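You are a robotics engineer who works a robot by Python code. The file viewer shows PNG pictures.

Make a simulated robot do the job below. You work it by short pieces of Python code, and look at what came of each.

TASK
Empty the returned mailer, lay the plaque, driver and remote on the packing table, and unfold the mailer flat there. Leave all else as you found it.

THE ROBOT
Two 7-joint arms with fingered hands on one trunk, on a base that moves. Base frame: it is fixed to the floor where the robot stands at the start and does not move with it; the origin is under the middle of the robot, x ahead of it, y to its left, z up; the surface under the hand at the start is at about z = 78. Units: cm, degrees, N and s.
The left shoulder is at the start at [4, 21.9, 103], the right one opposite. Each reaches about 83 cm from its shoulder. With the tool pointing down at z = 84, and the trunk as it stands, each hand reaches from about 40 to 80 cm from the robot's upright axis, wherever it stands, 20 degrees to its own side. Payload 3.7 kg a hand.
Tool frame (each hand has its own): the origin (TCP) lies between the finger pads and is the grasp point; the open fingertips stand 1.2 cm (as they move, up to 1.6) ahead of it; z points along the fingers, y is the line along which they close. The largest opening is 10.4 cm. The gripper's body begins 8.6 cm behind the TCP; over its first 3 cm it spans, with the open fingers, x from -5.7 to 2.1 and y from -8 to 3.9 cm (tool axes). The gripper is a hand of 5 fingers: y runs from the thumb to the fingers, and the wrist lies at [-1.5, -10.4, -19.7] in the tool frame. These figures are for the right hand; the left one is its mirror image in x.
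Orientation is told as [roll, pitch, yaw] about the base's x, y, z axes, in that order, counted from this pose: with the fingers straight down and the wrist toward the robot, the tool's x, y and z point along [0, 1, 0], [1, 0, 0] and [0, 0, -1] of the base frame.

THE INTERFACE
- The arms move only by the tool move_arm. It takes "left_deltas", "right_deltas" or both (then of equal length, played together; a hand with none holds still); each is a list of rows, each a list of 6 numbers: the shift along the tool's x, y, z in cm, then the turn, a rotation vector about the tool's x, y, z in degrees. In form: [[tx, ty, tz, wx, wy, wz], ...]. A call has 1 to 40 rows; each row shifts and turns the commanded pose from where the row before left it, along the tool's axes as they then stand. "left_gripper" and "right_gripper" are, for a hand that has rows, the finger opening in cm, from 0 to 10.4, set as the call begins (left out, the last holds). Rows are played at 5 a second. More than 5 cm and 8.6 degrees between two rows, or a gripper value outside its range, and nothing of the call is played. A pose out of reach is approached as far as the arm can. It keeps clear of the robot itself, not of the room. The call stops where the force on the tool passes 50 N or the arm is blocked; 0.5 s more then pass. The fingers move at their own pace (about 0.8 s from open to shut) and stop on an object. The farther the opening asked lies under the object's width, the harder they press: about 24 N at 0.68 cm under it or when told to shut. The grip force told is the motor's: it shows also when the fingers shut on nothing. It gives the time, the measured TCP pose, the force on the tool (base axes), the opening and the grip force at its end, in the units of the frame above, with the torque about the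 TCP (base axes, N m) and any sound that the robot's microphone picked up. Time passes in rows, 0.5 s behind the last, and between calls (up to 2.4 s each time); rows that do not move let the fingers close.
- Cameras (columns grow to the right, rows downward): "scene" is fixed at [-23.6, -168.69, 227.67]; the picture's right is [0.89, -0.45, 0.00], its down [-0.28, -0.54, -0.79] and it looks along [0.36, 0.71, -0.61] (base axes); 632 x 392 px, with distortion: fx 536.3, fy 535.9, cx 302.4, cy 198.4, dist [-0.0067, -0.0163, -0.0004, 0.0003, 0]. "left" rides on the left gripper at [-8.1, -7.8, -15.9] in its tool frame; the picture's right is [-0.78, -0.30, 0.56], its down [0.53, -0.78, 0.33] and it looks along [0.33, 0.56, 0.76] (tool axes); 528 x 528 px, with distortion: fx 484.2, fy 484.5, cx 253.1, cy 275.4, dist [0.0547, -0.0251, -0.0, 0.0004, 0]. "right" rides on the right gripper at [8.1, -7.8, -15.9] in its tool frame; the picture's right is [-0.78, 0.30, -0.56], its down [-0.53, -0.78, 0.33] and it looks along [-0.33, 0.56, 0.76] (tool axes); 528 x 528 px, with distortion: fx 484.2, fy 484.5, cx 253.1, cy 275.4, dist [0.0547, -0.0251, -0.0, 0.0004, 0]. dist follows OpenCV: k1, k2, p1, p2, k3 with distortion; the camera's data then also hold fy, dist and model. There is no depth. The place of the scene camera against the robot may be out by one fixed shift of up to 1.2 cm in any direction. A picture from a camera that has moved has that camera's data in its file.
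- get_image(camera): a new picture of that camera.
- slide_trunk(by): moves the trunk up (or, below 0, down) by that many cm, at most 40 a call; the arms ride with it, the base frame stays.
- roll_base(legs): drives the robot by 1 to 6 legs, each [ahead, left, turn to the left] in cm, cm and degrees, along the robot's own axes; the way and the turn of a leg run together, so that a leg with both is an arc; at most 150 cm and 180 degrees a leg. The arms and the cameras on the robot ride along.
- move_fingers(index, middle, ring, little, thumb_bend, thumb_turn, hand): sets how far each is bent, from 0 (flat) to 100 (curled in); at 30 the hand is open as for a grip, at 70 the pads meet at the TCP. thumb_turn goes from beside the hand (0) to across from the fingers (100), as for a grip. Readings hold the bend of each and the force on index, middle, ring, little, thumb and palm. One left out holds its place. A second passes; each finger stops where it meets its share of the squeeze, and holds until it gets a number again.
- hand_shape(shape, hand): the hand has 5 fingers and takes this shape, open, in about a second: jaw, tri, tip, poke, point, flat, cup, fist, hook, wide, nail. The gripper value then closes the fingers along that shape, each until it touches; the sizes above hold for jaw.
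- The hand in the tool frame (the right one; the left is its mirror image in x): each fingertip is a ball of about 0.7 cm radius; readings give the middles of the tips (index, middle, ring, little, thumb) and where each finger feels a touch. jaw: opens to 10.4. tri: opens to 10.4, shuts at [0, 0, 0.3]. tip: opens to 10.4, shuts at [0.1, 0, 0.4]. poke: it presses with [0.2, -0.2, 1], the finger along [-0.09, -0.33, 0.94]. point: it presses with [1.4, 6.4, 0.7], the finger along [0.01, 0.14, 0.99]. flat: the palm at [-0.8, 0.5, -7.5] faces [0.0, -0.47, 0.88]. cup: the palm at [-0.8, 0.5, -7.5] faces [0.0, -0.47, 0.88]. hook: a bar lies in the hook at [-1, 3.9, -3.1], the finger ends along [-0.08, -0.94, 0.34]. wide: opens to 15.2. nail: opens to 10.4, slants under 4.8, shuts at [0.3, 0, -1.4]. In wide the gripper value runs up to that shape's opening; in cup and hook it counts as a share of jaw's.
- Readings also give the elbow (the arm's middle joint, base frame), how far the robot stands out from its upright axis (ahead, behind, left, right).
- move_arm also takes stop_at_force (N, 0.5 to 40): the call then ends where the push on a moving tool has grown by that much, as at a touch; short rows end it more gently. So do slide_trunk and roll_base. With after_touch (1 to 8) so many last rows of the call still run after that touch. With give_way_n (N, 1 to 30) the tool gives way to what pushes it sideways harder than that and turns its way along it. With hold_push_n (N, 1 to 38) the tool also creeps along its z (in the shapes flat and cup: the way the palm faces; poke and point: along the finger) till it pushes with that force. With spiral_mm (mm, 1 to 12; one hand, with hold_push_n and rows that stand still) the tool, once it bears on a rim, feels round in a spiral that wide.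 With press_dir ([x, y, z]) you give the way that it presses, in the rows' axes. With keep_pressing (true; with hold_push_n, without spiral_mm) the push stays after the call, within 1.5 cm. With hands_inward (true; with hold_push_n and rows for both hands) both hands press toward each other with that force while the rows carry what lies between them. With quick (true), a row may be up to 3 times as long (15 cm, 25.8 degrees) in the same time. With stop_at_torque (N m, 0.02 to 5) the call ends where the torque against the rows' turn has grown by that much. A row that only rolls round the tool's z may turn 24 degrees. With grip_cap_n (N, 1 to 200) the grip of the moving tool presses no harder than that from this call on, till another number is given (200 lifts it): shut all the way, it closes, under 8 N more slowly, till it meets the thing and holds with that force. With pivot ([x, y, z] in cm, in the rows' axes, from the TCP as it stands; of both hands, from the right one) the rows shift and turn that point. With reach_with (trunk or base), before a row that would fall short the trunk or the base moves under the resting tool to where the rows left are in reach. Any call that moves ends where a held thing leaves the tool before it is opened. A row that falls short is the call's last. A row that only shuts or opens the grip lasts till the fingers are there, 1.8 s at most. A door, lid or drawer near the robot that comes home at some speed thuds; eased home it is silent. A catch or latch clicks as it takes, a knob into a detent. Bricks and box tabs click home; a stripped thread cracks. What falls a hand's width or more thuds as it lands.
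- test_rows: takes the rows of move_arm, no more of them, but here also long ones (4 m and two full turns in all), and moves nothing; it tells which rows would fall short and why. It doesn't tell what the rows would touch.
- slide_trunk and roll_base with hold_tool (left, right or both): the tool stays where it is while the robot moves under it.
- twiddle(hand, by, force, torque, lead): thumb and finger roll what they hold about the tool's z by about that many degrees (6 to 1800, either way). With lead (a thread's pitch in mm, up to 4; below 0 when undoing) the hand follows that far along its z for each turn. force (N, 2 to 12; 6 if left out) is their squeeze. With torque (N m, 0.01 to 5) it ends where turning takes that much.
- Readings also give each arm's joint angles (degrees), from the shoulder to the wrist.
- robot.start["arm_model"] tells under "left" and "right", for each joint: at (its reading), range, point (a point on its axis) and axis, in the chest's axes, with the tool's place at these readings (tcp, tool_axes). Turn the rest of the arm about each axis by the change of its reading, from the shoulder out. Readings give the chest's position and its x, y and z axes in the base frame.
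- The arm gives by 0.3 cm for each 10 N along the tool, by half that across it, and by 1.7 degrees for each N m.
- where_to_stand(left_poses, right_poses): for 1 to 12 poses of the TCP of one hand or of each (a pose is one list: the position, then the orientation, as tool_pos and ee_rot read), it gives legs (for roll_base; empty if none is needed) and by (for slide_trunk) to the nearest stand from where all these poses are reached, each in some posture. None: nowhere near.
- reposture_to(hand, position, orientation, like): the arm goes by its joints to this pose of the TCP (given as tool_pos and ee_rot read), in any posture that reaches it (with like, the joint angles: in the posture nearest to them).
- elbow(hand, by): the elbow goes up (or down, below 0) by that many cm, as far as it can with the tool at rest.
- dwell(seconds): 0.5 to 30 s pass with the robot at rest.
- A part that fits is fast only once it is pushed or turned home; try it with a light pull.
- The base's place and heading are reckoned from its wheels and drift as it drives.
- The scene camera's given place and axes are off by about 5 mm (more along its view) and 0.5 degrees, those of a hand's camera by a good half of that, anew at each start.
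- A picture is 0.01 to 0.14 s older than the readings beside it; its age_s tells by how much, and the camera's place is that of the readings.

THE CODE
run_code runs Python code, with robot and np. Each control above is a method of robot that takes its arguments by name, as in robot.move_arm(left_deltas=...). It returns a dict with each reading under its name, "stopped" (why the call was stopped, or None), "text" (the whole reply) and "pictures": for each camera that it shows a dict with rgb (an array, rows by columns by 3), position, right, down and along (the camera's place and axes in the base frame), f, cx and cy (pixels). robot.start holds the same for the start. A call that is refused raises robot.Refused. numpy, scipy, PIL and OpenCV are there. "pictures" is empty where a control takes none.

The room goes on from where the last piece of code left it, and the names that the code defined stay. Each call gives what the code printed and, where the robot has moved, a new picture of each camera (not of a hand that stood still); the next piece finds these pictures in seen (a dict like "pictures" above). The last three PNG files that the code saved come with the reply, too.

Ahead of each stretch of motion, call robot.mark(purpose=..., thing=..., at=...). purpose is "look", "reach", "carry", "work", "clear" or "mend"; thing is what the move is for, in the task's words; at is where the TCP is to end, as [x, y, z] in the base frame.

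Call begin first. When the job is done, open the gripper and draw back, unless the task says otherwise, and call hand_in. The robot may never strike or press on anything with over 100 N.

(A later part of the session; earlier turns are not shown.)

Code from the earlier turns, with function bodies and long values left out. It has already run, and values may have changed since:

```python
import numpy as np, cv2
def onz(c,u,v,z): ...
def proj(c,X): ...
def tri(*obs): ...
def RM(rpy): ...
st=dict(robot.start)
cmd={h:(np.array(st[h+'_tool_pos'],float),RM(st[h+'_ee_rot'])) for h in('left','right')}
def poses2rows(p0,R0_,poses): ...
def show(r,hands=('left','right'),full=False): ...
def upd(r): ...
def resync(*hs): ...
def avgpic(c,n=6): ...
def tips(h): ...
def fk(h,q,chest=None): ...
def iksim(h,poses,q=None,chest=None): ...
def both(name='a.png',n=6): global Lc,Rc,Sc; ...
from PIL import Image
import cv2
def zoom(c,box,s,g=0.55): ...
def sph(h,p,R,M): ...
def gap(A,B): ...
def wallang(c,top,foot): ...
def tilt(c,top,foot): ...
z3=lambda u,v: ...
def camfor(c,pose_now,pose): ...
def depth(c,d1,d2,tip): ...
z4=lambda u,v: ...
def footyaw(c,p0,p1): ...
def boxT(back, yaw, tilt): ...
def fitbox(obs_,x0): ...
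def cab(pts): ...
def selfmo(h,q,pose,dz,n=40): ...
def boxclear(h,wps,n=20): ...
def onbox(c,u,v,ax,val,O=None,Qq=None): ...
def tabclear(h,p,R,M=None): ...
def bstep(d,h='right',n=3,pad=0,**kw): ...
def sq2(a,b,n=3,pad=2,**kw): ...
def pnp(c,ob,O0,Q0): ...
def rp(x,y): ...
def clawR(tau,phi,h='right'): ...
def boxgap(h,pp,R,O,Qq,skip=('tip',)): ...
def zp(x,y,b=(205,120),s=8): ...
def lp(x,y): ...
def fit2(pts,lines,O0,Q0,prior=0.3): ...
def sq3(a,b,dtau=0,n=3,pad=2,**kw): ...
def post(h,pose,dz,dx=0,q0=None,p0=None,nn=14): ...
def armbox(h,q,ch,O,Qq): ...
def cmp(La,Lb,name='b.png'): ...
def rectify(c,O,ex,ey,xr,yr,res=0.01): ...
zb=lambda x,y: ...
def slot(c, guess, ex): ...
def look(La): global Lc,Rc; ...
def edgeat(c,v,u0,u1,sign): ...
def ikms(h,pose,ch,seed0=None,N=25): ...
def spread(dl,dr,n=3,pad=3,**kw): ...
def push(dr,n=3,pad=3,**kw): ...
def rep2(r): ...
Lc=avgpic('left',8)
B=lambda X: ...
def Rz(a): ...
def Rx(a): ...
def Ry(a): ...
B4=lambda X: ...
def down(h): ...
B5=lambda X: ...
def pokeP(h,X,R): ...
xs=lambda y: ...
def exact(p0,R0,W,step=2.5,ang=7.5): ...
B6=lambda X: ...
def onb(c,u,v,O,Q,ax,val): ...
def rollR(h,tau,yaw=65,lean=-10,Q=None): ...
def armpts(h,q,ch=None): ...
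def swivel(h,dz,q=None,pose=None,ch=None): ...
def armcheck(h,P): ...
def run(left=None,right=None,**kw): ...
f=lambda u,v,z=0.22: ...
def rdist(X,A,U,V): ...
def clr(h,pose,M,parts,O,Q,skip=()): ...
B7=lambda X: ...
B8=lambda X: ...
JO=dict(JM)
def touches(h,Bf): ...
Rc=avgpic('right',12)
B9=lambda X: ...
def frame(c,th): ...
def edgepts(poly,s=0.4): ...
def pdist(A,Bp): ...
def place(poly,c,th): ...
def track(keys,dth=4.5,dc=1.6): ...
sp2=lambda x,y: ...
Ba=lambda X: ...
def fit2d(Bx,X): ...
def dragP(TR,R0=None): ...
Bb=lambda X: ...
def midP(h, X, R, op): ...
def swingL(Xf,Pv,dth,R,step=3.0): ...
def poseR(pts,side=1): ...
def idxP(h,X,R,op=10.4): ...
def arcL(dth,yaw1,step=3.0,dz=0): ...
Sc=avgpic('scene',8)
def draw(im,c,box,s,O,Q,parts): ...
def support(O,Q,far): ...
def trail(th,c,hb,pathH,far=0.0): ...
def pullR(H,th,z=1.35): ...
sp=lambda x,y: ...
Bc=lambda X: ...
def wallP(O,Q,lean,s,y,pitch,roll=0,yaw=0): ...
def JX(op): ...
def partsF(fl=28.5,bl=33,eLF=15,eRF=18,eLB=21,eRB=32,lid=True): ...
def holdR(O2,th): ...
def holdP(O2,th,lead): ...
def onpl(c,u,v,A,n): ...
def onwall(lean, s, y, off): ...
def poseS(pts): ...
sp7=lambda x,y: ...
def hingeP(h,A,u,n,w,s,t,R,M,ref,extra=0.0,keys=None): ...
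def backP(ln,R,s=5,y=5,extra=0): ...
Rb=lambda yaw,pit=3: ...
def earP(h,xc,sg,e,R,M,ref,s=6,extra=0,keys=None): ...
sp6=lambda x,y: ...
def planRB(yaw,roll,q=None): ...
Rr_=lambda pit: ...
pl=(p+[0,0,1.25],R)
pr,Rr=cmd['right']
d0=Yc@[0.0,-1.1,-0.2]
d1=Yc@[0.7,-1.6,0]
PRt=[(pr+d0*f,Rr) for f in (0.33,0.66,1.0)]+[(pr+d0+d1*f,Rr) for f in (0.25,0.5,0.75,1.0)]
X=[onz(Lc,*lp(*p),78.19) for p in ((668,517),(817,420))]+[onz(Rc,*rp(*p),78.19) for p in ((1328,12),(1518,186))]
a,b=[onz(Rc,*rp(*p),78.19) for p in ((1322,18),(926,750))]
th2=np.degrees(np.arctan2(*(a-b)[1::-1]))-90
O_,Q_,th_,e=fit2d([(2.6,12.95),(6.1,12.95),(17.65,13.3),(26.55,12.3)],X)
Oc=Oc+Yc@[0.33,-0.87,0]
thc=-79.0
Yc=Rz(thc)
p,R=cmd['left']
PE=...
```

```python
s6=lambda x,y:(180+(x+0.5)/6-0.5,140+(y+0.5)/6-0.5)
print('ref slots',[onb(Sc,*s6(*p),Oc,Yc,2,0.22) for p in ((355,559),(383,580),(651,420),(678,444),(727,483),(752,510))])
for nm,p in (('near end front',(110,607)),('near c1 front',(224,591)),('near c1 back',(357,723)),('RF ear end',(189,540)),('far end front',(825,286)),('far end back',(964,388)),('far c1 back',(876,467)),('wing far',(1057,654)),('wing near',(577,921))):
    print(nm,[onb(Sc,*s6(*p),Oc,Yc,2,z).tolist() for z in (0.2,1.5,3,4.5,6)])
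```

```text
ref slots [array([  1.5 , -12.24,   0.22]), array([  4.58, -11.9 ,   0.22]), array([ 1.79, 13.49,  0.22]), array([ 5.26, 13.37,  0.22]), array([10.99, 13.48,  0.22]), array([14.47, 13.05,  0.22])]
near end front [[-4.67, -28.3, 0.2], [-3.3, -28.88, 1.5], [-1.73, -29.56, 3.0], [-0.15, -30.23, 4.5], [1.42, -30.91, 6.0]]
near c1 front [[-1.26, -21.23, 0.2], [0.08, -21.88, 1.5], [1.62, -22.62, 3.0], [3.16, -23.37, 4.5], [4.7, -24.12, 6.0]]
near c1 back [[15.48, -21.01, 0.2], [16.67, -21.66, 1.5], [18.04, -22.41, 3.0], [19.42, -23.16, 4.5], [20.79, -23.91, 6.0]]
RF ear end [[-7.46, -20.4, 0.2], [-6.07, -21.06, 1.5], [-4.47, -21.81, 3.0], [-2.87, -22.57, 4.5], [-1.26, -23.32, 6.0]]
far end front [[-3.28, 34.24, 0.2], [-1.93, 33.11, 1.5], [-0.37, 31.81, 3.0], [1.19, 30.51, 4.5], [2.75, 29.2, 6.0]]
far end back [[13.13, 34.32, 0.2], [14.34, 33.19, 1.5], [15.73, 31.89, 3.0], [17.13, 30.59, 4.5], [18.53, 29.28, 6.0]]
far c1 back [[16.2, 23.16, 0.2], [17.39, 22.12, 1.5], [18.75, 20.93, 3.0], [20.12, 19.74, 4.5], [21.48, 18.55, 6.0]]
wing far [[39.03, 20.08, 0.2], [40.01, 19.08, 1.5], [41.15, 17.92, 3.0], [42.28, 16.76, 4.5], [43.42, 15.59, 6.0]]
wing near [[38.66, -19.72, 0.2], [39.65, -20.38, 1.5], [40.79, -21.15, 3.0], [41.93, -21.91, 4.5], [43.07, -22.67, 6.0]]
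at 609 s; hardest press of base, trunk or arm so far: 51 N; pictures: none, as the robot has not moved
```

```python
def flapPt(a0,a1,s):
    # near flap: outer wall at a0 (deg up), inner panel at a1; point s beyond crease 1, and the panel's direction and normal
    A=np.array([0,-13.4-9*np.cos(np.radians(a0)),0.11+9*np.sin(np.radians(a0))]);u=np.array([0,-np.cos(np.radians(a1)),np.sin(np.radians(a1))]);n=np.array([0,np.sin(np.radians(a1)),np.cos(np.radians(a1))])
    return A,u,n
def nfP(a0,a1,pit,yaw,x=12.5,s=6,extra=0):
    A,u,n=flapPt(a0,a1,s);return hingeP('right',A,u,n,[1,0,0],s,x,RM([0,pit,yaw]),JO,'t',extra,('t',))[0]
for yaw in (7,25):
    PE=[nfP(a0,a1,pit,yaw,extra=ex) for a0,a1,pit,ex in ((7,20,-4,1.5),(7,20,-4,0),(0,7,-8,0),(-7,-6,-14,0),(-14,-19,-20,0),(-20,-30,-25,0))]
    p,R=cmd['right'];Pa=exact(p,R,[(p+[0,0,3.6],RM([0,-12,9]),1.8),(p+[-3.5,4,6.3],RM([0,-8,(yaw+7)/2]),3),(*PE[0],3)])
    o_=iksim('right',Pa+PE);print(yaw,armcheck('right',Pa+PE),o_[-1][0].round(),o_[-1][1].round(),fk('right',o_[-1][0])[2][5].round())
    print([(Bc(sph('right',*p,JO)['t'][0]).tolist(),Bc(sph('right',*p,JO)['m'][0]).tolist()) for p in PE])
    print(robot.test_rows(right_deltas=poses2rows(*cmd['right'],Pa+PE))['text'][:300])
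```

```text
7 (np.float64(60.1), 10.7, np.float64(25.2), np.float64(0.001)) [-15.  23. -36. 121. -34. -46.  51.] [-18. -41.  89.] [  5. -21.  89.]
[([12.5, -27.18, 5.43], [14.43, -15.4, 6.06]), ([12.5, -27.69, 4.02], [14.43, -15.91, 4.65]), ([12.5, -28.26, 1.65], [14.42, -16.55, 3.1]), ([12.5, -28.38, -0.81], [14.41, -16.89, 1.88]), ([12.5, -28.07, -3.25], [14.38, -16.92, 0.63]), ([12.5, -27.46, -5.27], [14.36, -16.69, -0.42])]
every row is in reach
right fingertips at the last pose, as now bent (base frame): [[27.3, -16.5, 77.6], [27.6, -18.2, 77.5], [27.7, -19.8, 77.9], [26.9, -21.5, 79.5], [16.3, -18.5, 72.8]]
25 (np.float64(61.8), 10.0, np.float64(25.2), np.float64(0.0)) [-15.  28. -31. 121.  -8. -33.  26.] [-17. -43.  89.] [  6. -25.  89.]
[([12.5, -27.18, 5.43], [10.69, -15.38, 6.06]), ([12.5, -27.69, 4.02], [10.69, -15.9, 4.65]), ([12.5, -28.26, 1.65], [10.71, -16.53, 3.1]), ([12.5, -28.38, -0.81], [10.76, -16.87, 1.88]), ([12.5, -28.07, -3.25], [10.85, -16.89, 0.63]), ([12.5, -27.46, -5.27], [10.94, -16.65, -0.42])]
every row is in reach
right fingertips at the last pose, as now bent (base frame): [[26.2, -13.3, 77.6], [27.0, -14.8, 77.5], [27.6, -16.4, 77.9], [27.4, -18.2, 79.5], [16.4, -18.6, 72.8]]
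at 612 s; hardest press of base, trunk or arm so far: 51 N; pictures: scene
```

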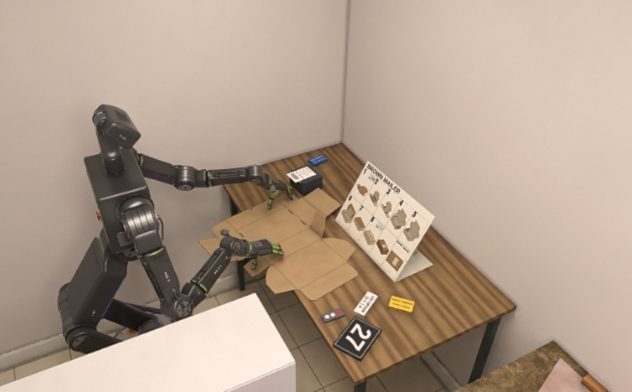

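```python
PE=[nfP(a0,a1,pit,9,x=12,s=6.8,extra=ex) for a0,a1,pit,ex in ((7,20,-6,1.5),(7,20,-7,0),(0,7,-11,0),(-7,-5,-16,0),(-15,-18,-23,0),(-22,-29,-30,0))]
p,R=cmd['right'];Pa=exact(p,R,[(p+[0,0,3.6],RM([0,-12,8]),1.8),(p+[-3.5,3.5,6.6],RM([0,-8,8]),3),(*PE[0],3)])
print([Bc(sph('right',*p,JO)['t'][0]).tolist() for p in Pa],Bc(sph('right',*PE[-1],JO)['m'][0]))
robot.mark(purpose='reach',thing="mailer's near side flap",at=PE[0][0].round(1).tolist())
r=run(right=Pa)
Sc=avgpic('scene',4);im0=zoom(Sc,(180,200,340,300),6,0.8)
robot.mark(purpose='work',thing="mailer: flatten the near side flap",at=PE[-1][0].round(1).tolist())
r=run(right=PE[1:],stop_at_force=5)
print(touches('right',Bc),touches('left',Bc))
both('a.png')
Image.fromarray(np.vstack([im0,zoom(Sc,(180,200,340,300),6,0.8)])).save('s.png')
```

```text
[[21.75, -18.89, 0.5], [21.8, -18.93, 2.45], [19.74, -20.36, 4.16], [17.69, -21.78, 5.86], [15.79, -23.83, 5.81], [13.9, -25.88, 5.76], [12.0, -27.93, 5.7]] [ 13.46 -17.72  -0.07]
right wall/cabinet/table clearance of arm axis, err (np.float64(60.1), 11.0, np.float64(25.2), np.float64(0.0))
t 613.6 stopped None
left pos [53.01, 4.24, 79.26] rot [0.1, -1.8, 8.5] F [1.0, 0.3, 17.4] T [0.07, -0.12, -0.11] open 9.34 grip 0.0 ff [0.0, 9.7, 0.1, 0.0, 7.6, 0.0]
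   q [50.1, 3.6, -34.6, 50.9, 5.4, -61.8, 37.7] elbow [14.59, 15.33, 98.48]
right pos [21.96, -16.96, 84.61] rot [0.0, -6.2, 9.0] F [0.6, -0.4, -0.1] T [0.02, 0.01, 0.03] open 9.97 grip 0.1 ff [0.0, 0.1, 0.1, 0.1, 0.0, 0.0]
   q [5.0, 18.8, -35.2, 135.2, -3.2, -90.3, 31.1] elbow [-7.11, -38.45, 87.29]
    left_touch: [-, [0.96, 6.29, 1.07], -, -, [-0.39, -6.51, 0.67]] | right joints allow a turn about the tool's z of: [60.0, -260.0] | hardest press of base, trunk or arm so far: 51 N | stops so far: 3, the hardest at 52 N
right wall/cabinet/table clearance of arm axis, err (np.float64(60.2), 11.9, np.float64(33.7), np.float64(0.001))
t 618.2 stopped None
left pos [52.78, 4.2, 79.16] rot [0.0, -2.1, 8.6] F [0.5, 0.3, 18.3] T [0.13, -0.16, -0.05] open 9.34 grip 0.0 ff [0.1, 10.6, 0.0, 0.1, 7.3, 0.1]
   q [50.0, 3.7, -34.6, 51.1, 5.2, -61.7, 37.9] elbow [14.44, 15.31, 98.32]
right pos [21.06, -17.27, 75.43] rot [-0.3, -29.9, 8.9] F [-0.2, 0.1, 0.3] T [-0.03, 0.03, 0.02] open 9.9 grip 0.1 ff [0.1, 0.0, 0.0, 0.1, 0.4, 0.0]
   q [-20.5, 22.1, -34.3, 120.2, -43.7, -38.2, 54.9] elbow [-20.38, -40.02, 89.11]
    left_touch: [-, [0.96, 6.18, 1.16], -, -, [-0.38, -6.38, 0.83]] | right_touch: [-, -, -, -, [0.04, -6.08, 0.79]] | right joints allow a turn about the tool's z of: [30.0, -310.0] | hardest press of base, trunk or arm so far: 51 N | stops so far: 3, the hardest at 52 N
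[(4, 0.4, [11.92, -27.8, -6.26])] [(1, 10.6, [-3.59, 18.56, 0.26]), (4, 7.3, [-2.77, 5.95, 0.13])]
at 619 s; hardest press of base, trunk or arm so far: 51 N; pictures: scene, right, a.png, s.png
```

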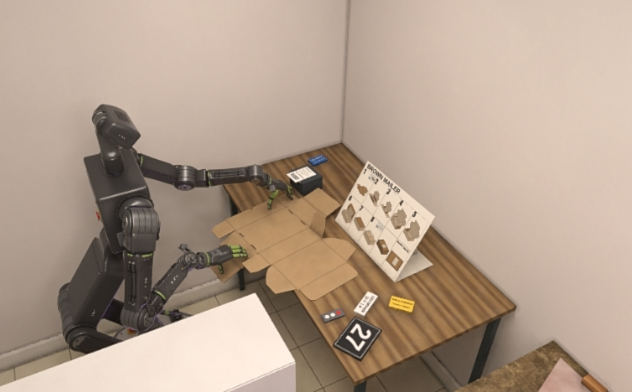

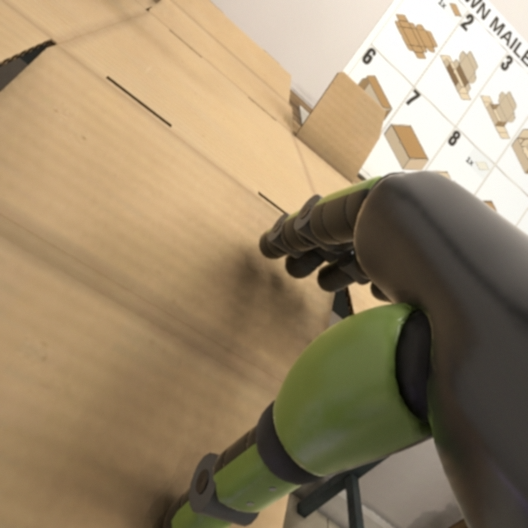

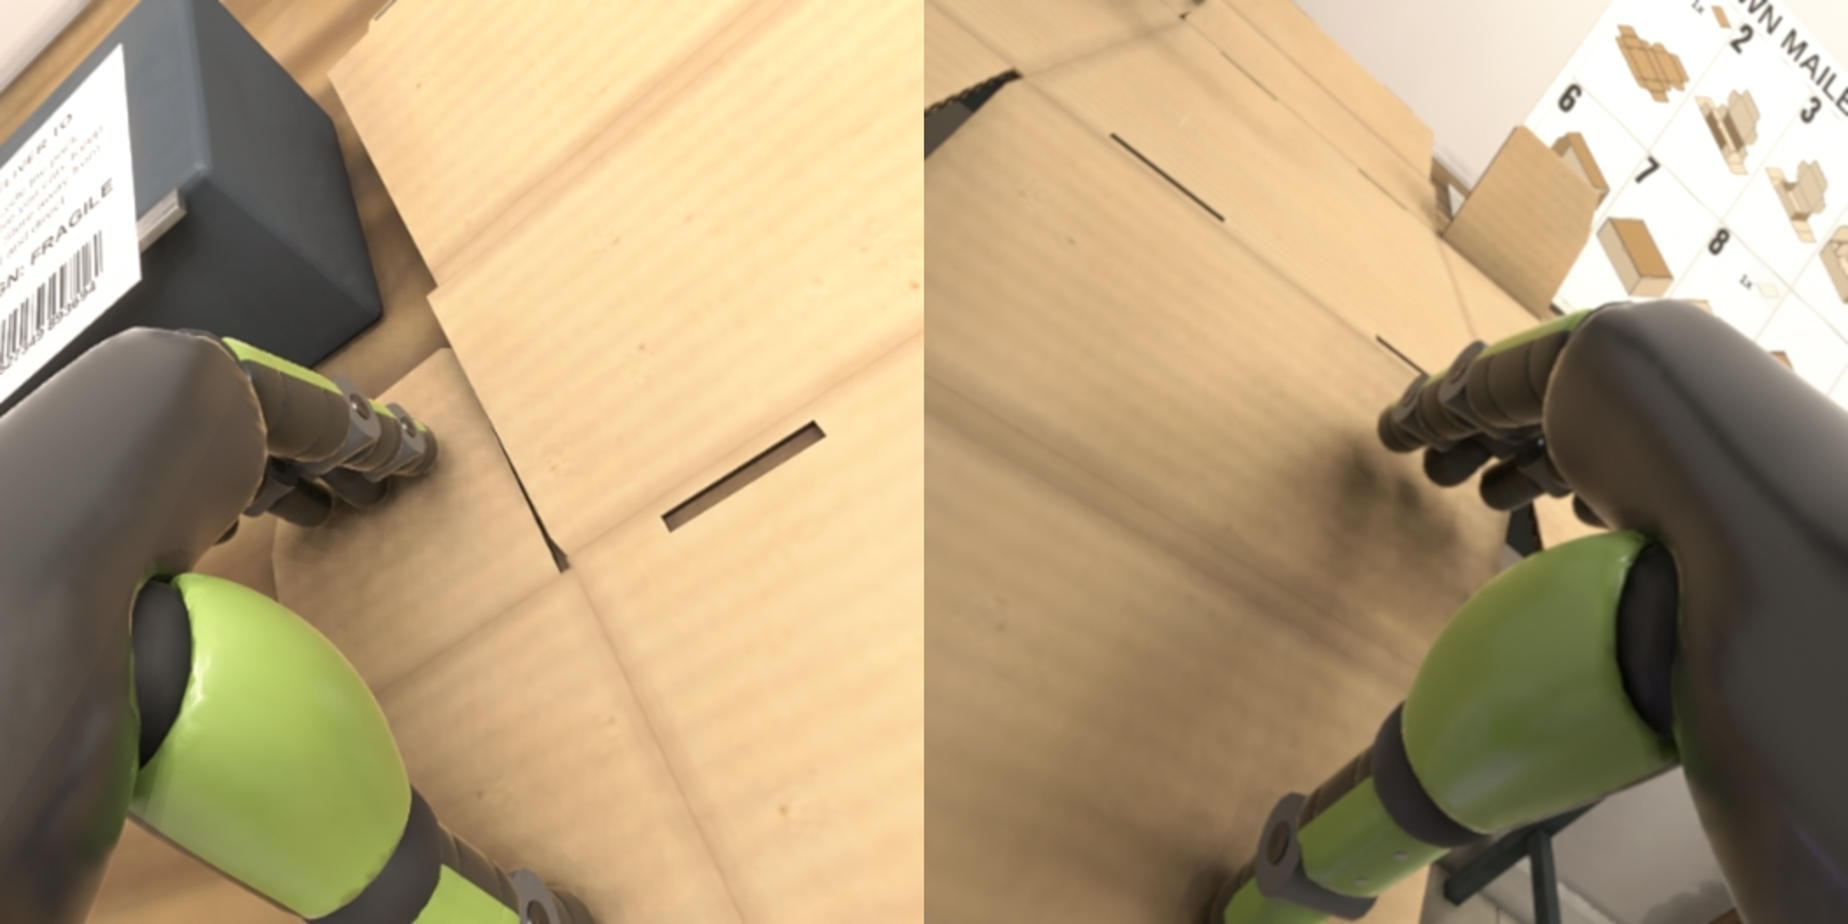

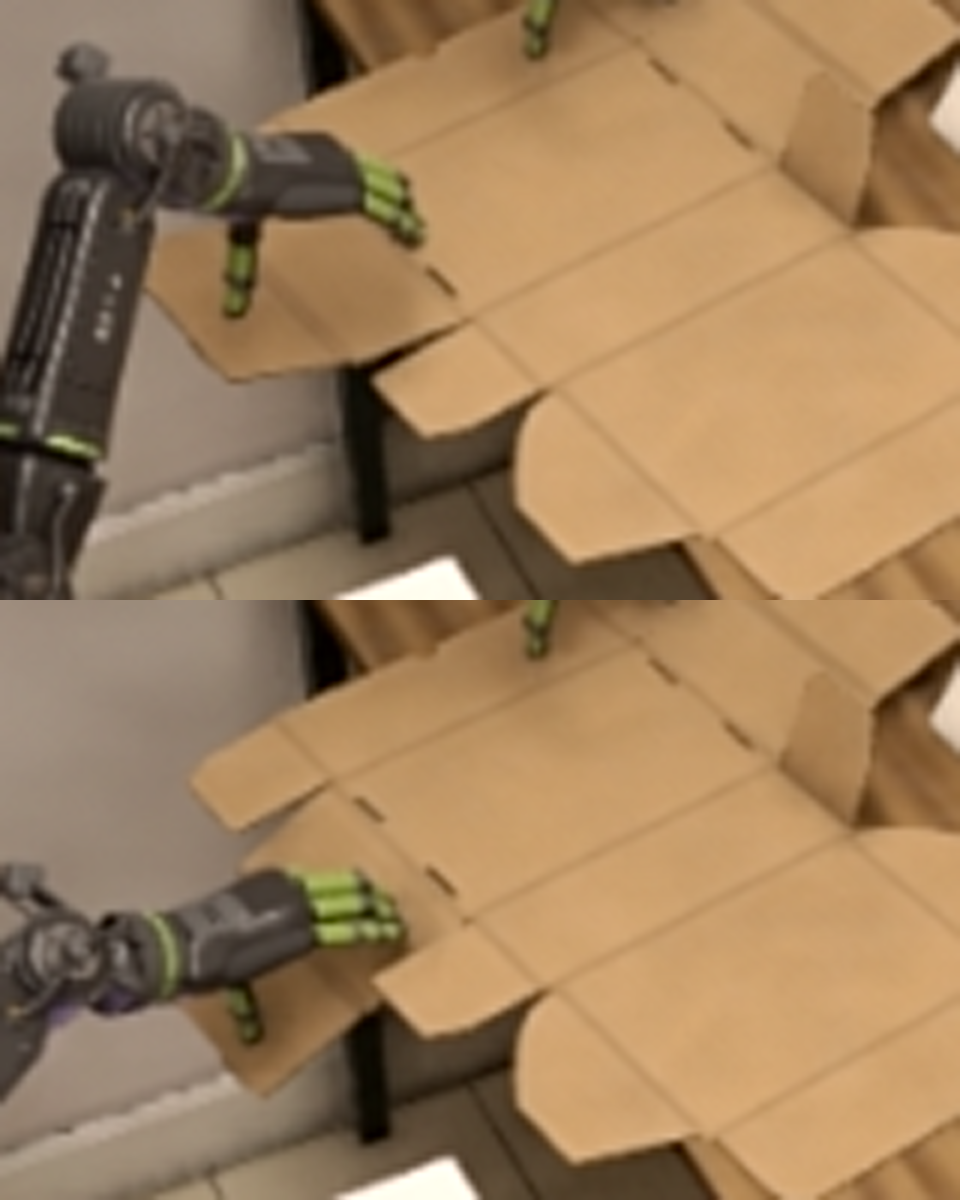

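```python
p,R=cmd['right']
tgt=earP('right',21.3,1,21,RM([0,-4,11]),JO,'m',s=5.6,extra=2.2,keys='imr')[0];print(tgt[0])
preR=(tgt[0]-[15,0,0],tgt[1])
Pa=exact(p,R,[(p+[0,0,4.2],RM([0,-19,9]),2.2),(p+[1.5,-0.3,8.0],RM([0,-9,9]),2.5),(*preR,3.5)])
print([Bc(sph('right',*p_,JO)['t'][0]).tolist() for p_ in Pa])
robot.mark(purpose='reach',thing="mailer's far back ear",at=tgt[0].round(1).tolist())
r=run(right=Pa)
resync('left');p,R=cmd['left']
robot.mark(purpose='clear',thing="mailer's far front ear",at=(p+[0,-1,5]).round(1).tolist())
r=run(left=exact(p,R,[(p+[0,0,2.6],R,1.3),(p+[-0.3,-2,5.8],R,2.0)]));resync('left')
both('a.png')
Image.fromarray(zoom(Sc,(180,140,440,340),6,0.8)).save('s.png')
```

```text
[ 51.28 -19.61  84.41]
[[11.99, -28.37, -3.25], [11.98, -28.6, -0.62], [12.27, -28.05, 1.78], [12.55, -27.47, 4.19], [13.75, -24.21, 4.6], [14.94, -20.95, 5.01], [16.14, -17.68, 5.42], [17.34, -14.41, 5.83]]
right wall/cabinet/table clearance of arm axis, err (np.float64(60.7), 12.1, np.float64(27.0), np.float64(0.0))
t 622.2 stopped None
left pos [53.01, 4.2, 79.2] rot [0.1, -1.7, 8.6] F [-0.9, 1.2, 18.2] T [0.06, -0.07, -0.04] open 9.33 grip 0.0 ff [0.1, 10.2, 0.0, 0.0, 8.4, 0.0]
   q [50.1, 3.6, -34.6, 51.0, 5.4, -61.9, 37.8] elbow [14.63, 15.27, 98.52]
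right pos [36.31, -19.69, 84.25] rot [0.1, -3.9, 11.1] F [-0.1, -0.2, 0.0] T [0.02, 0.01, -0.01] open 9.74 grip 0.1 ff [0.1, 0.1, 0.0, 0.1, 0.0, 0.0]
   q [24.6, 17.5, -28.0, 107.5, 14.0, -81.4, 21.6] elbow [2.95, -38.04, 90.67]
    left_touch: [-, [0.9, 6.09, 1.08], -, -, [-0.41, -6.47, 0.73]] | right joints allow a turn about the tool's z of: [80.0, -200.0] | hardest press of base, trunk or arm so far: 51 N | stops so far: 3, the hardest at 52 N
left wall/cabinet/table clearance of arm axis, err (np.float64(24.0), 61.5, np.float64(21.7), np.float64(0.001))
t 624.0 stopped None
left pos [52.46, 2.23, 83.74] rot [0.1, -0.6, 8.6] F [-0.6, -0.2, -0.8] T [0.02, 0.02, 0.02] open 10.33 grip 0.1 ff [0.0, 0.1, 0.0, 0.0, 0.0, 0.0]
   q [51.8, 2.8, -34.0, 57.8, 5.8, -71.4, 37.6] elbow [15.31, 14.57, 99.34]
right pos [36.43, -19.58, 84.17] rot [0.1, -3.9, 11.1] F [0.6, -0.4, 0.1] T [0.0, 0.01, 0.0] open 9.74 grip 0.1 ff [0.1, 0.1, 0.0, 0.0, 0.0, 0.1]
   q [24.5, 17.5, -28.0, 108.0, 13.9, -81.6, 21.7] elbow [2.77, -38.0, 90.49]
    left joints allow a turn about the tool's z of: [70.0, -40.0] | hardest press of base, trunk or arm so far: 51 N | stops so far: 3, the hardest at 52 N
at 625 s; hardest press of base, trunk or arm so far: 51 N; pictures: scene, right, left, a.png, s.png
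```

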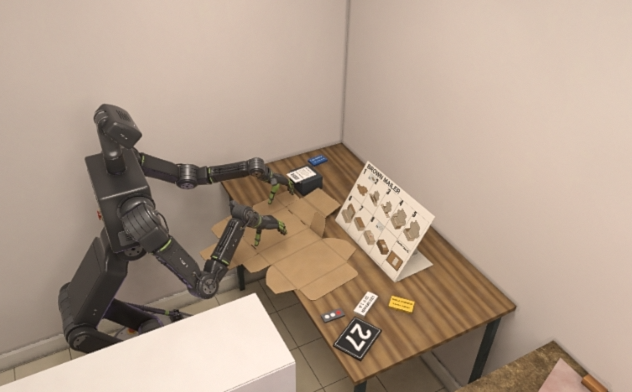

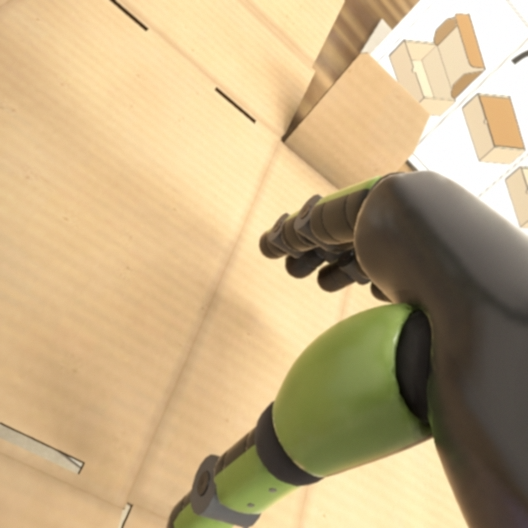

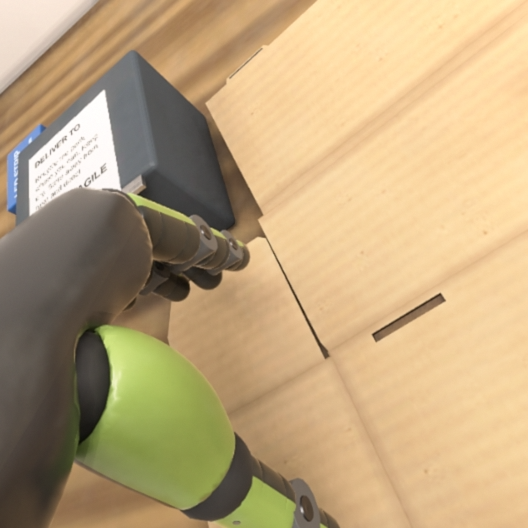

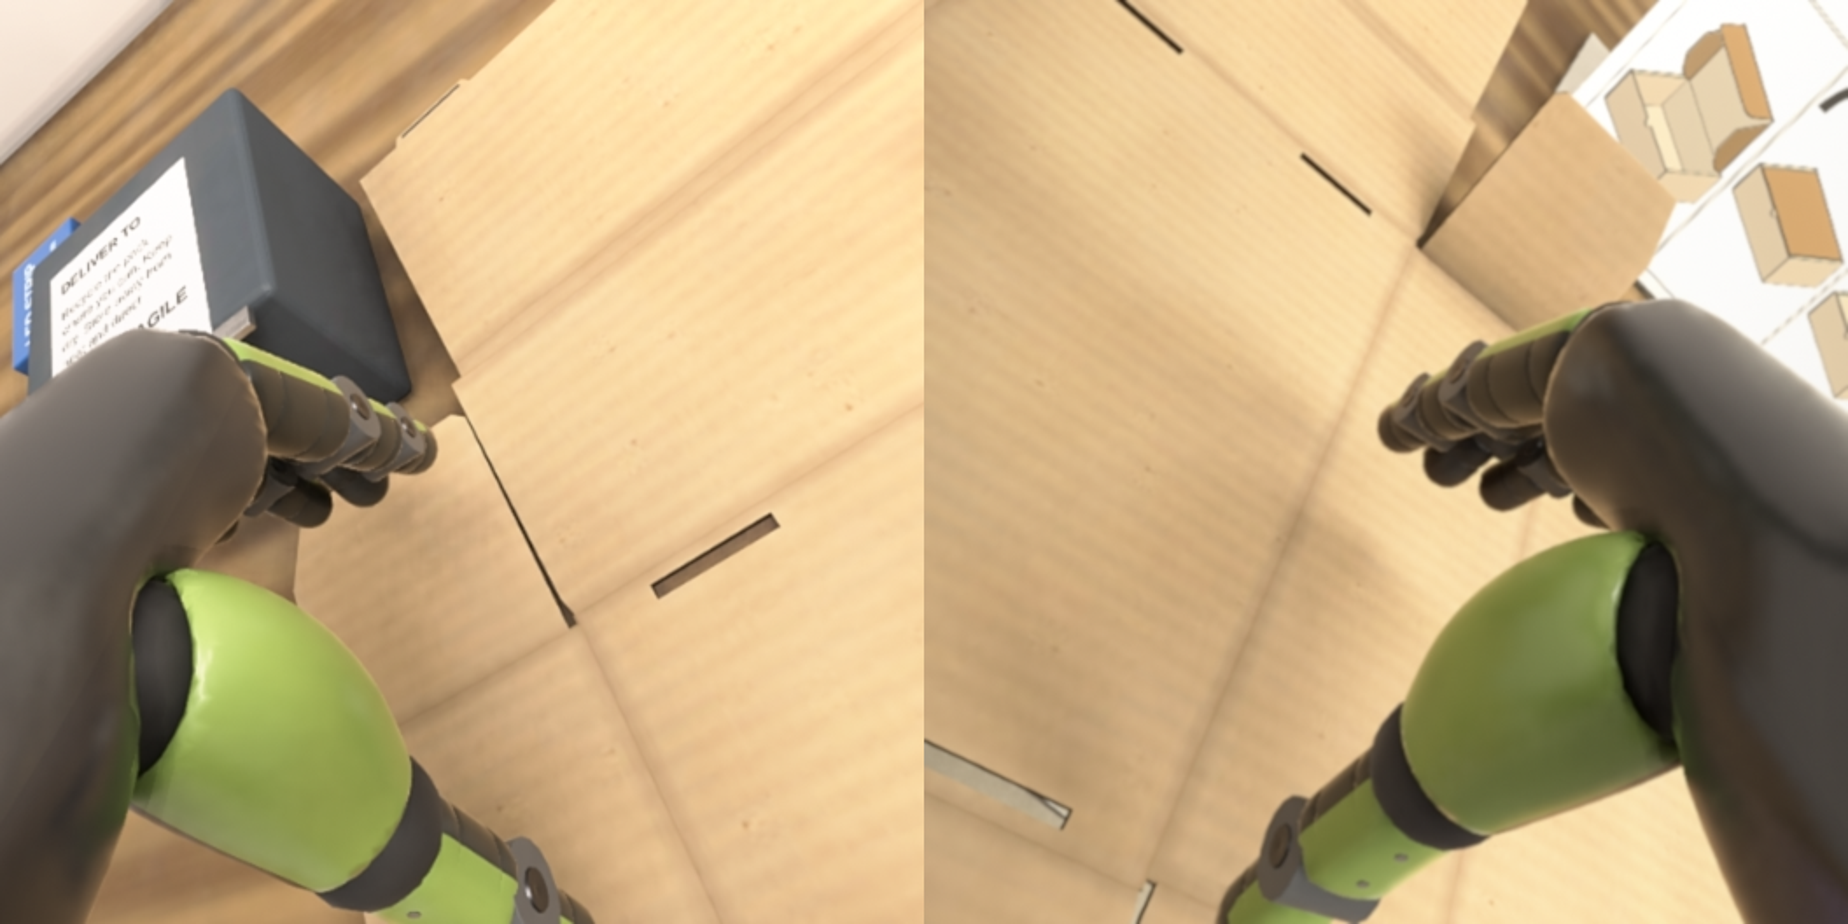

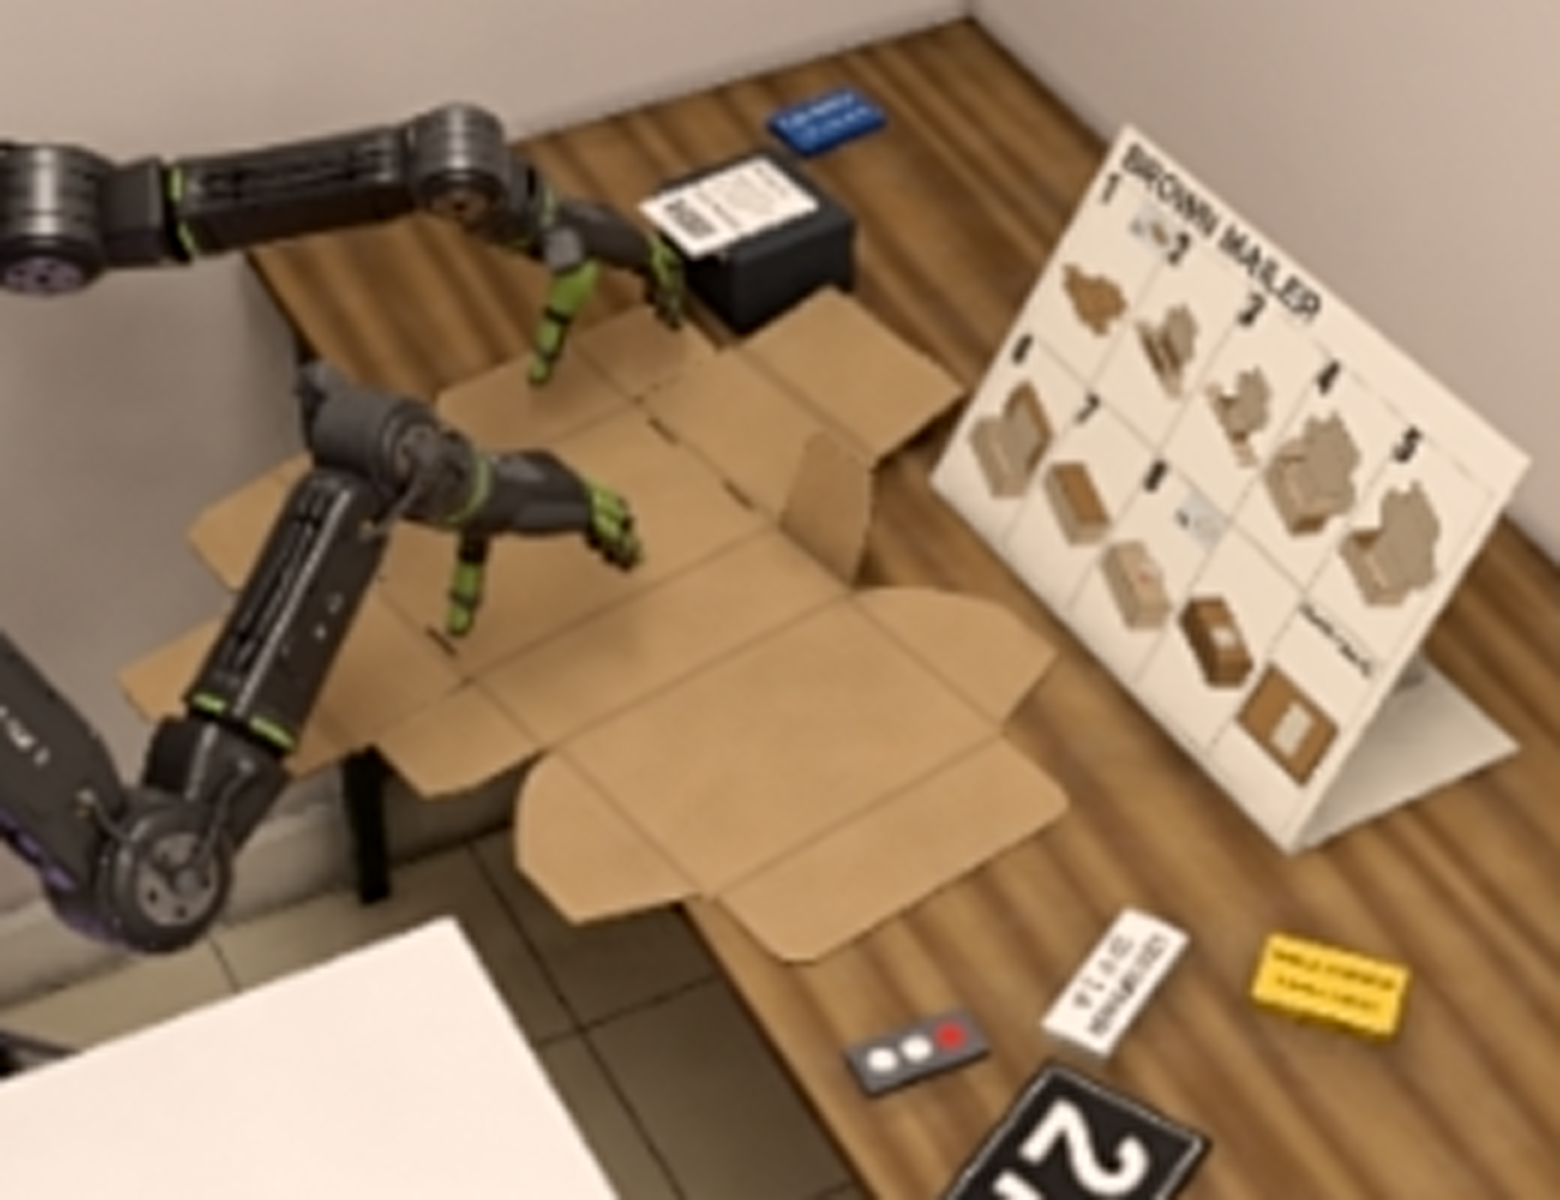

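```python
box=(40,90,280,370);im=zoom(Sc,box,4,0.6)
for dx,col in ((0,(0,255,255)),(15,(255,0,0))):
    pts=[np.ravel(proj(Sc,Oc+Yc@[x,-31.9,0]-[dx,0,0])) for x in (0.5,17.2)]
    cv2.polylines(im,[np.array([((p[0]-box[0]+0.5)*4,(p[1]-box[1]+0.5)*4) for p in pts],np.int32)],False,col,2)
for z in range(60,121,10):
    for y,col in ((-7.3,(0,255,0)),):
        p=np.ravel(proj(Sc,[-14.7,y,z]));cv2.circle(im,(int((p[0]-box[0])*4),int((p[1]-box[1])*4)),4,col,-1)
Image.fromarray(im).save('s.png')
def thP(h,X,R,op): t=np.array([0,-(op/2+0.75),0.33]);return (np.array(X)-R@t,R)
FL=thP('left',Oc+Yc@[7.5,22.4,0.95],RM([0,-1,0]),4.0);print(FL[0])
ch=(np.array(st['chest position'])+[15,0,0],np.array(st['chest axes']).T)
preL=(FL[0]+[-15,0,5.0],FL[1]);q=iksim('left',exact(*cmd['left'],[preL]))[-1][0]
print(iksim('left',[FL],q,ch)[-1])
PE=[earP('right',21.3,1,e,RM([0,pit,11]),JO,'m',s=5.6,extra=ex,keys='imr')[0] for e,pit,ex in ((21,-4,2.2),(23,-4,0),(36,-3,0),(49,-2,0),(62,-1,0),(74,-1,0),(85,-1,0))]
print(iksim('right',PE,None,ch)[-1],min(gap(sph('left',*FL,JX(4)),sph('right',*p,JO))[0] for p in PE),sph('right',*PE[-1],JO)['r'])
```

```text
[67.42 -4.07 79.3 ]
(array([ 53.03,  -4.38, -37.29,  43.89,   6.23, -58.8 ,  34.34]), array([30.52, 10.79, 99.86]), np.float64(0.0002303132396510584))
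(array([ 31.91,  12.07, -29.88,  85.79,  14.36, -71.62,  18.1 ]), array([ 21.88, -34.97,  91.96]), np.float64(0.000706998401229093)) (2.4, 'cam', 'iM') (array([ 63.9 , -20.01,  79.82]), 0.7)
at 625 s; hardest press of base, trunk or arm so far: 51 N; pictures: s.png
```

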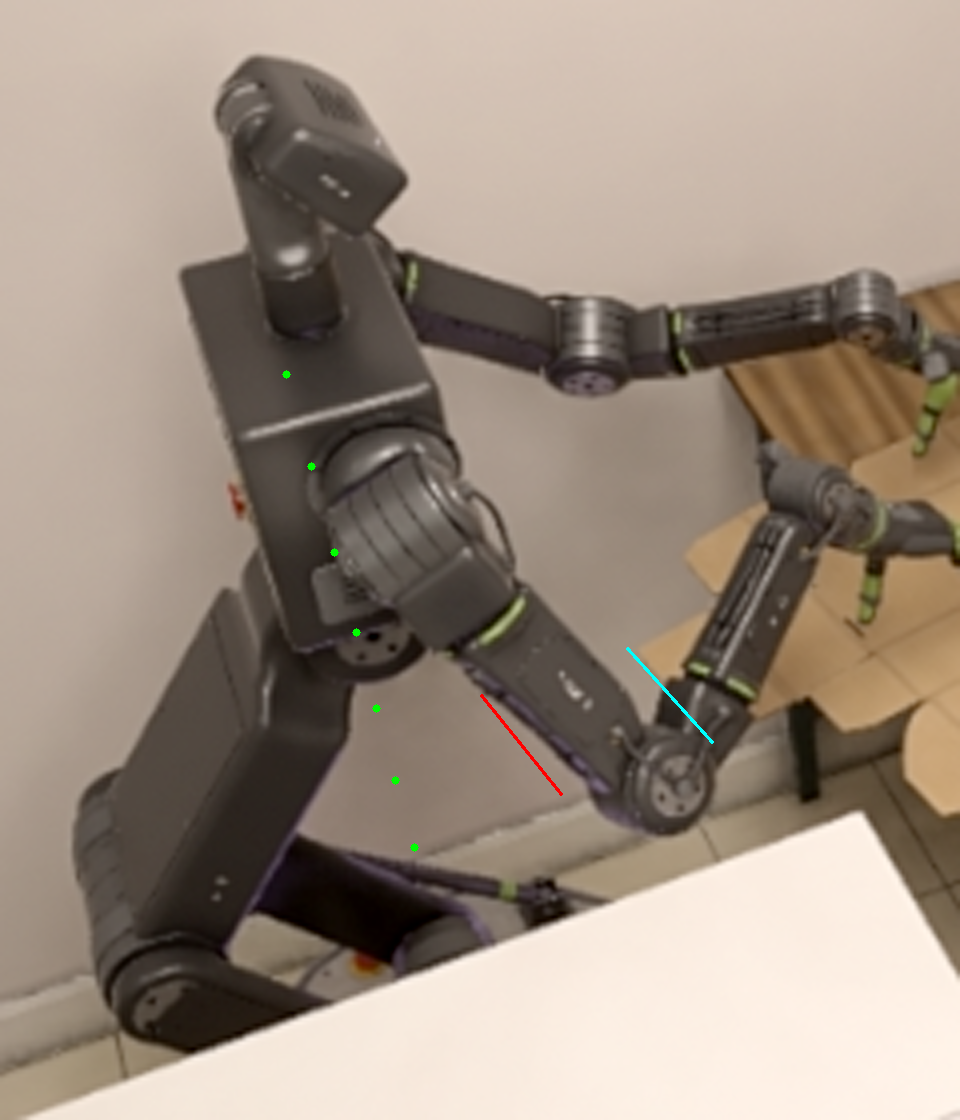

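```python
FL=thP('left',Oc+Yc@[7.5,22.4,0.95],RM([-5,-1,0]),4.0)
preL=(FL[0]+[-14,0,4.8],FL[1])
robot.mark(purpose='reach',thing="mailer's far side flap and far back ear",at=FL[0].round(1).tolist())
r=run(left=exact(*cmd['left'],[(*preL,2.2)]),left_gripper=4.0)
r=robot.roll_base(legs=[[14,0,0]]);upd(r);show(r);resync()
print([l for l in r['text'].split('\n') if l.startswith(('robot x','chest p'))])
both('a.png')
```

```text
left wall/cabinet/table clearance of arm axis, err (np.float64(24.8), 59.3, np.float64(24.2), np.float64(0.0))
t 626.4 stopped None
left pos [53.35, -3.99, 84.1] rot [-5.0, -1.3, -0.1] F [0.1, -0.4, 0.3] T [0.05, 0.0, 0.0] open 4.88 grip 0.0 ff [0.0, 0.1, 0.0, 0.0, 0.1, 0.1]
   q [55.0, -1.2, -35.7, 51.1, 12.9, -63.7, 32.8] elbow [16.39, 12.4, 100.57]
right pos [36.44, -19.6, 84.16] rot [0.1, -3.9, 11.1] F [-0.6, 0.3, 0.3] T [0.0, 0.01, 0.0] open 9.74 grip 0.0 ff [0.0, 0.1, 0.1, 0.0, 0.0, 0.0]
   q [24.6, 17.5, -28.0, 108.1, 13.9, -81.8, 21.8] elbow [3.13, -38.07, 90.21]
    left joints allow a turn about the tool's z of: [50.0, -40.0] | hardest press of base, trunk or arm so far: 51 N | stops so far: 3, the hardest at 52 N
t 628.5 stopped None
left pos [67.69, -4.22, 84.04] rot [-5.0, -1.1, -0.1] F [0.0, -0.2, -0.6] T [-0.01, 0.0, 0.03] open 4.02 grip 0.1 ff [0.0, 0.1, 0.1, 0.1, 0.1, 0.0]
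   q [55.0, -1.3, -35.6, 50.9, 12.9, -63.7, 32.8] elbow [30.57, 12.21, 100.75]
right pos [50.82, -19.79, 84.27] rot [0.1, -3.9, 11.0] F [0.4, -0.1, -0.6] T [0.02, 0.02, -0.02] open 9.74 grip 0.1 ff [0.1, 0.0, 0.0, 0.0, 0.0, 0.0]
   q [24.6, 17.5, -28.0, 108.1, 14.0, -81.8, 21.7] elbow [17.5, -38.12, 90.39]
    hardest press of base, trunk or arm so far: 51 N | stops so far: 3, the hardest at 52 N
['robot x, y, heading: [-0.65, -7.58, -0.8]', 'chest position: [-0.12, -7.31, 117.37]']
at 630 s; hardest press of base, trunk or arm so far: 51 N; pictures: scene, right, left, a.png
```

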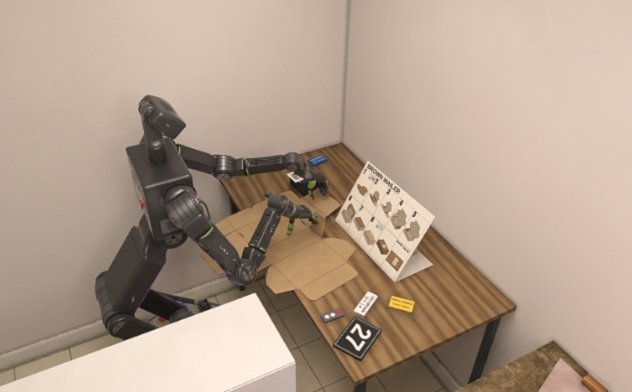

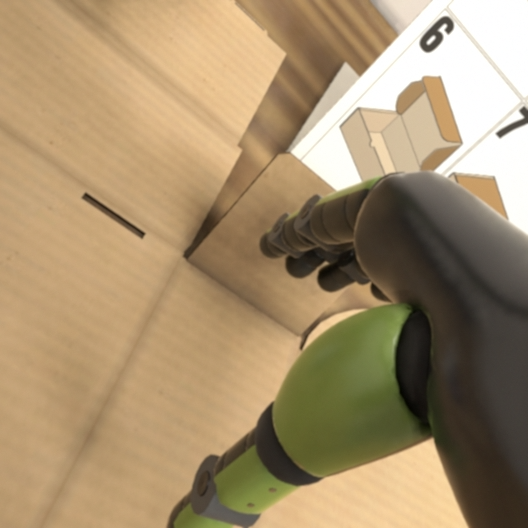

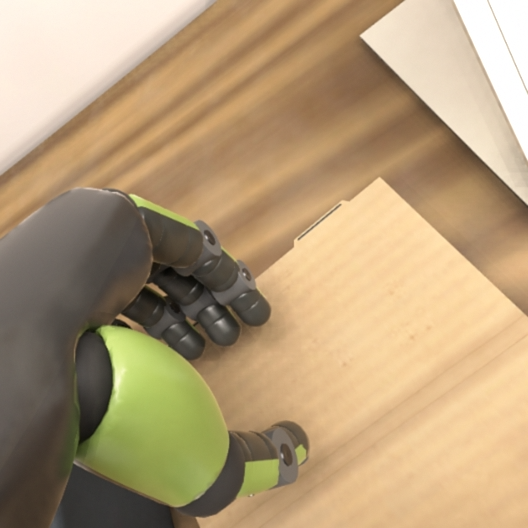

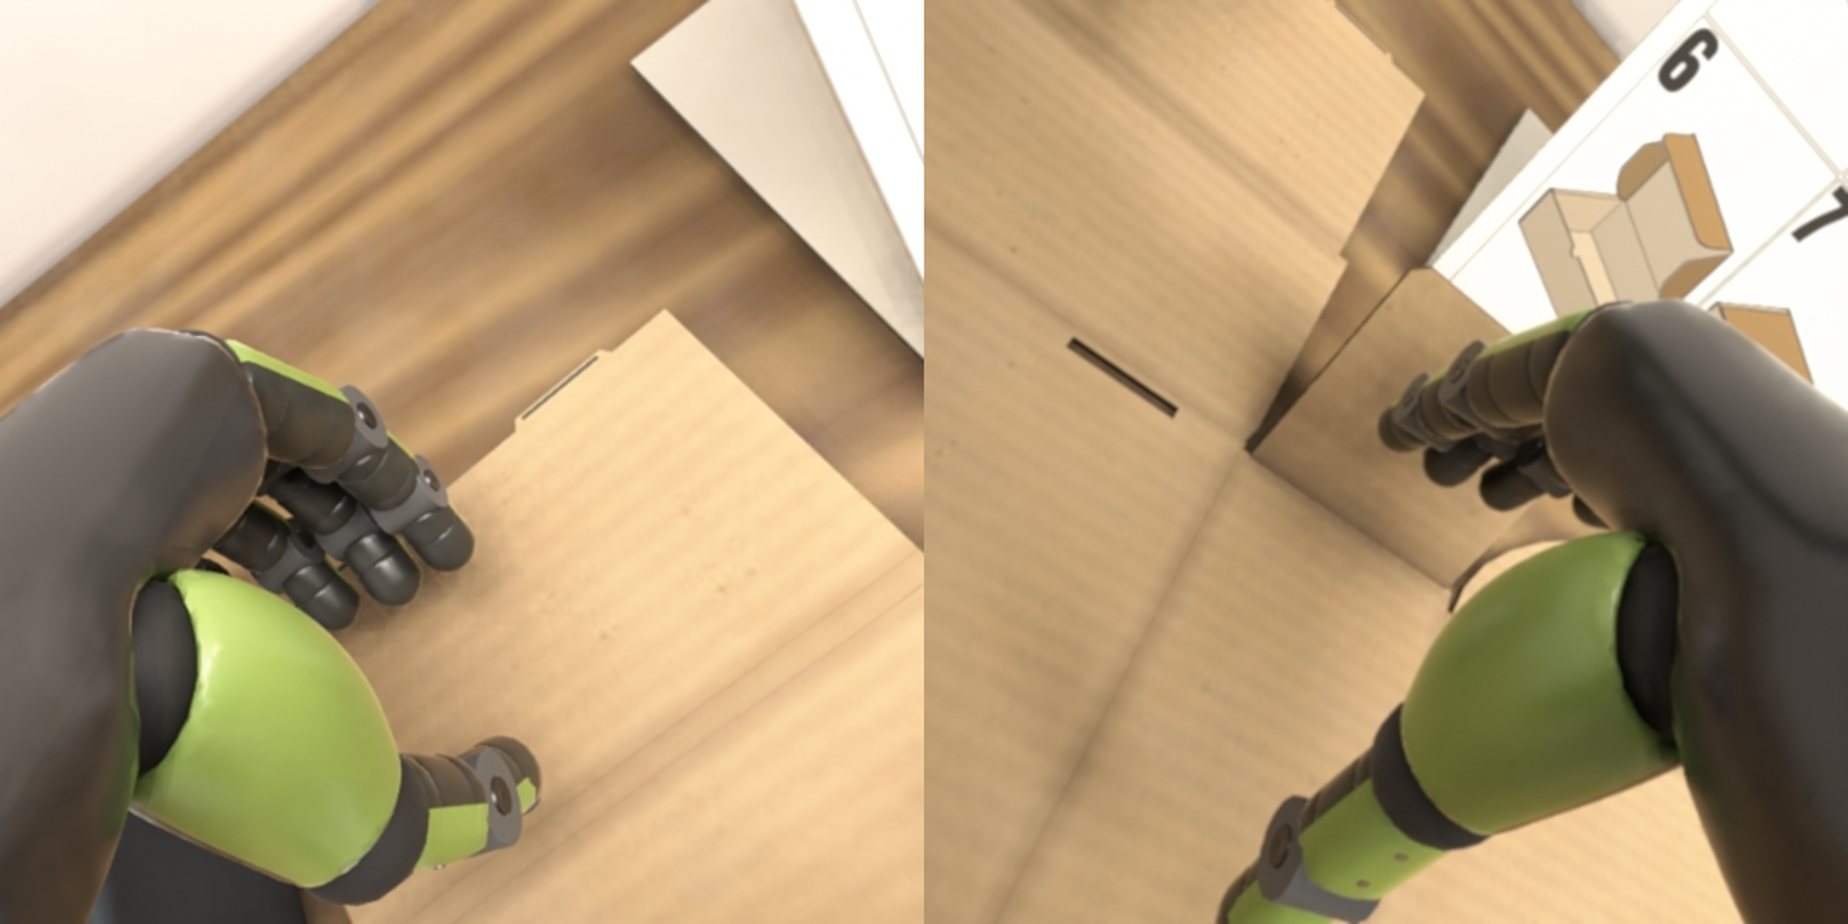

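```python
print([onb(Rc,*rp(*p),Oc,Yc,2,0.22) for p in ((1071,343),(1175,412),(1250,450),(1450,585),(1000,920))])
X,e=tri((Lc,*lp(666,310)),(Rc,*rp(1424,95)));print('flap corner',Bc(X),e)
print('creases',[onb(Lc,*lp(*p),Oc,Yc,2,1.1) for p in ((922,585),(440,920),(922,556),(400,920))],onb(Rc,*rp(1346,260),Oc,Yc,2,1.1))
print([Bc(t) for t in tips('left')],[Bc(t) for t in tips('right')])
```

```text
[array([11.61, 12.91,  0.22]), array([15.18, 12.89,  0.22]), array([17.82, 13.27,  0.22]), array([26.5 , 13.19,  0.22]), array([17.26, -0.97,  0.22])]
flap corner [17.14 30.09  4.14] [0.01, 0.01]
creases [array([16.95, 21.75,  1.1 ]), array([ 2.71, 22.21,  1.1 ]), array([17.43, 22.25,  1.1 ]), array([ 1.67, 22.82,  1.1 ])] [17.86 22.71  1.1 ]
[array([ 9.34, 27.93,  5.76]), array([ 7.68, 28.17,  5.69]), array([ 6.01, 28.61,  5.87]), array([ 4.56, 29.06,  7.01]), array([ 7.77, 22.65,  5.7 ])] [array([19.71, 11.57,  6.43]), array([21.38, 11.71,  6.3 ]), array([22.99, 11.65,  6.63]), array([24.61, 11.36,  8.6 ]), array([20.29, -0.13,  5.79])]
at 630 s; hardest press of base, trunk or arm so far: 51 N; pictures: none, as the robot has not moved
```

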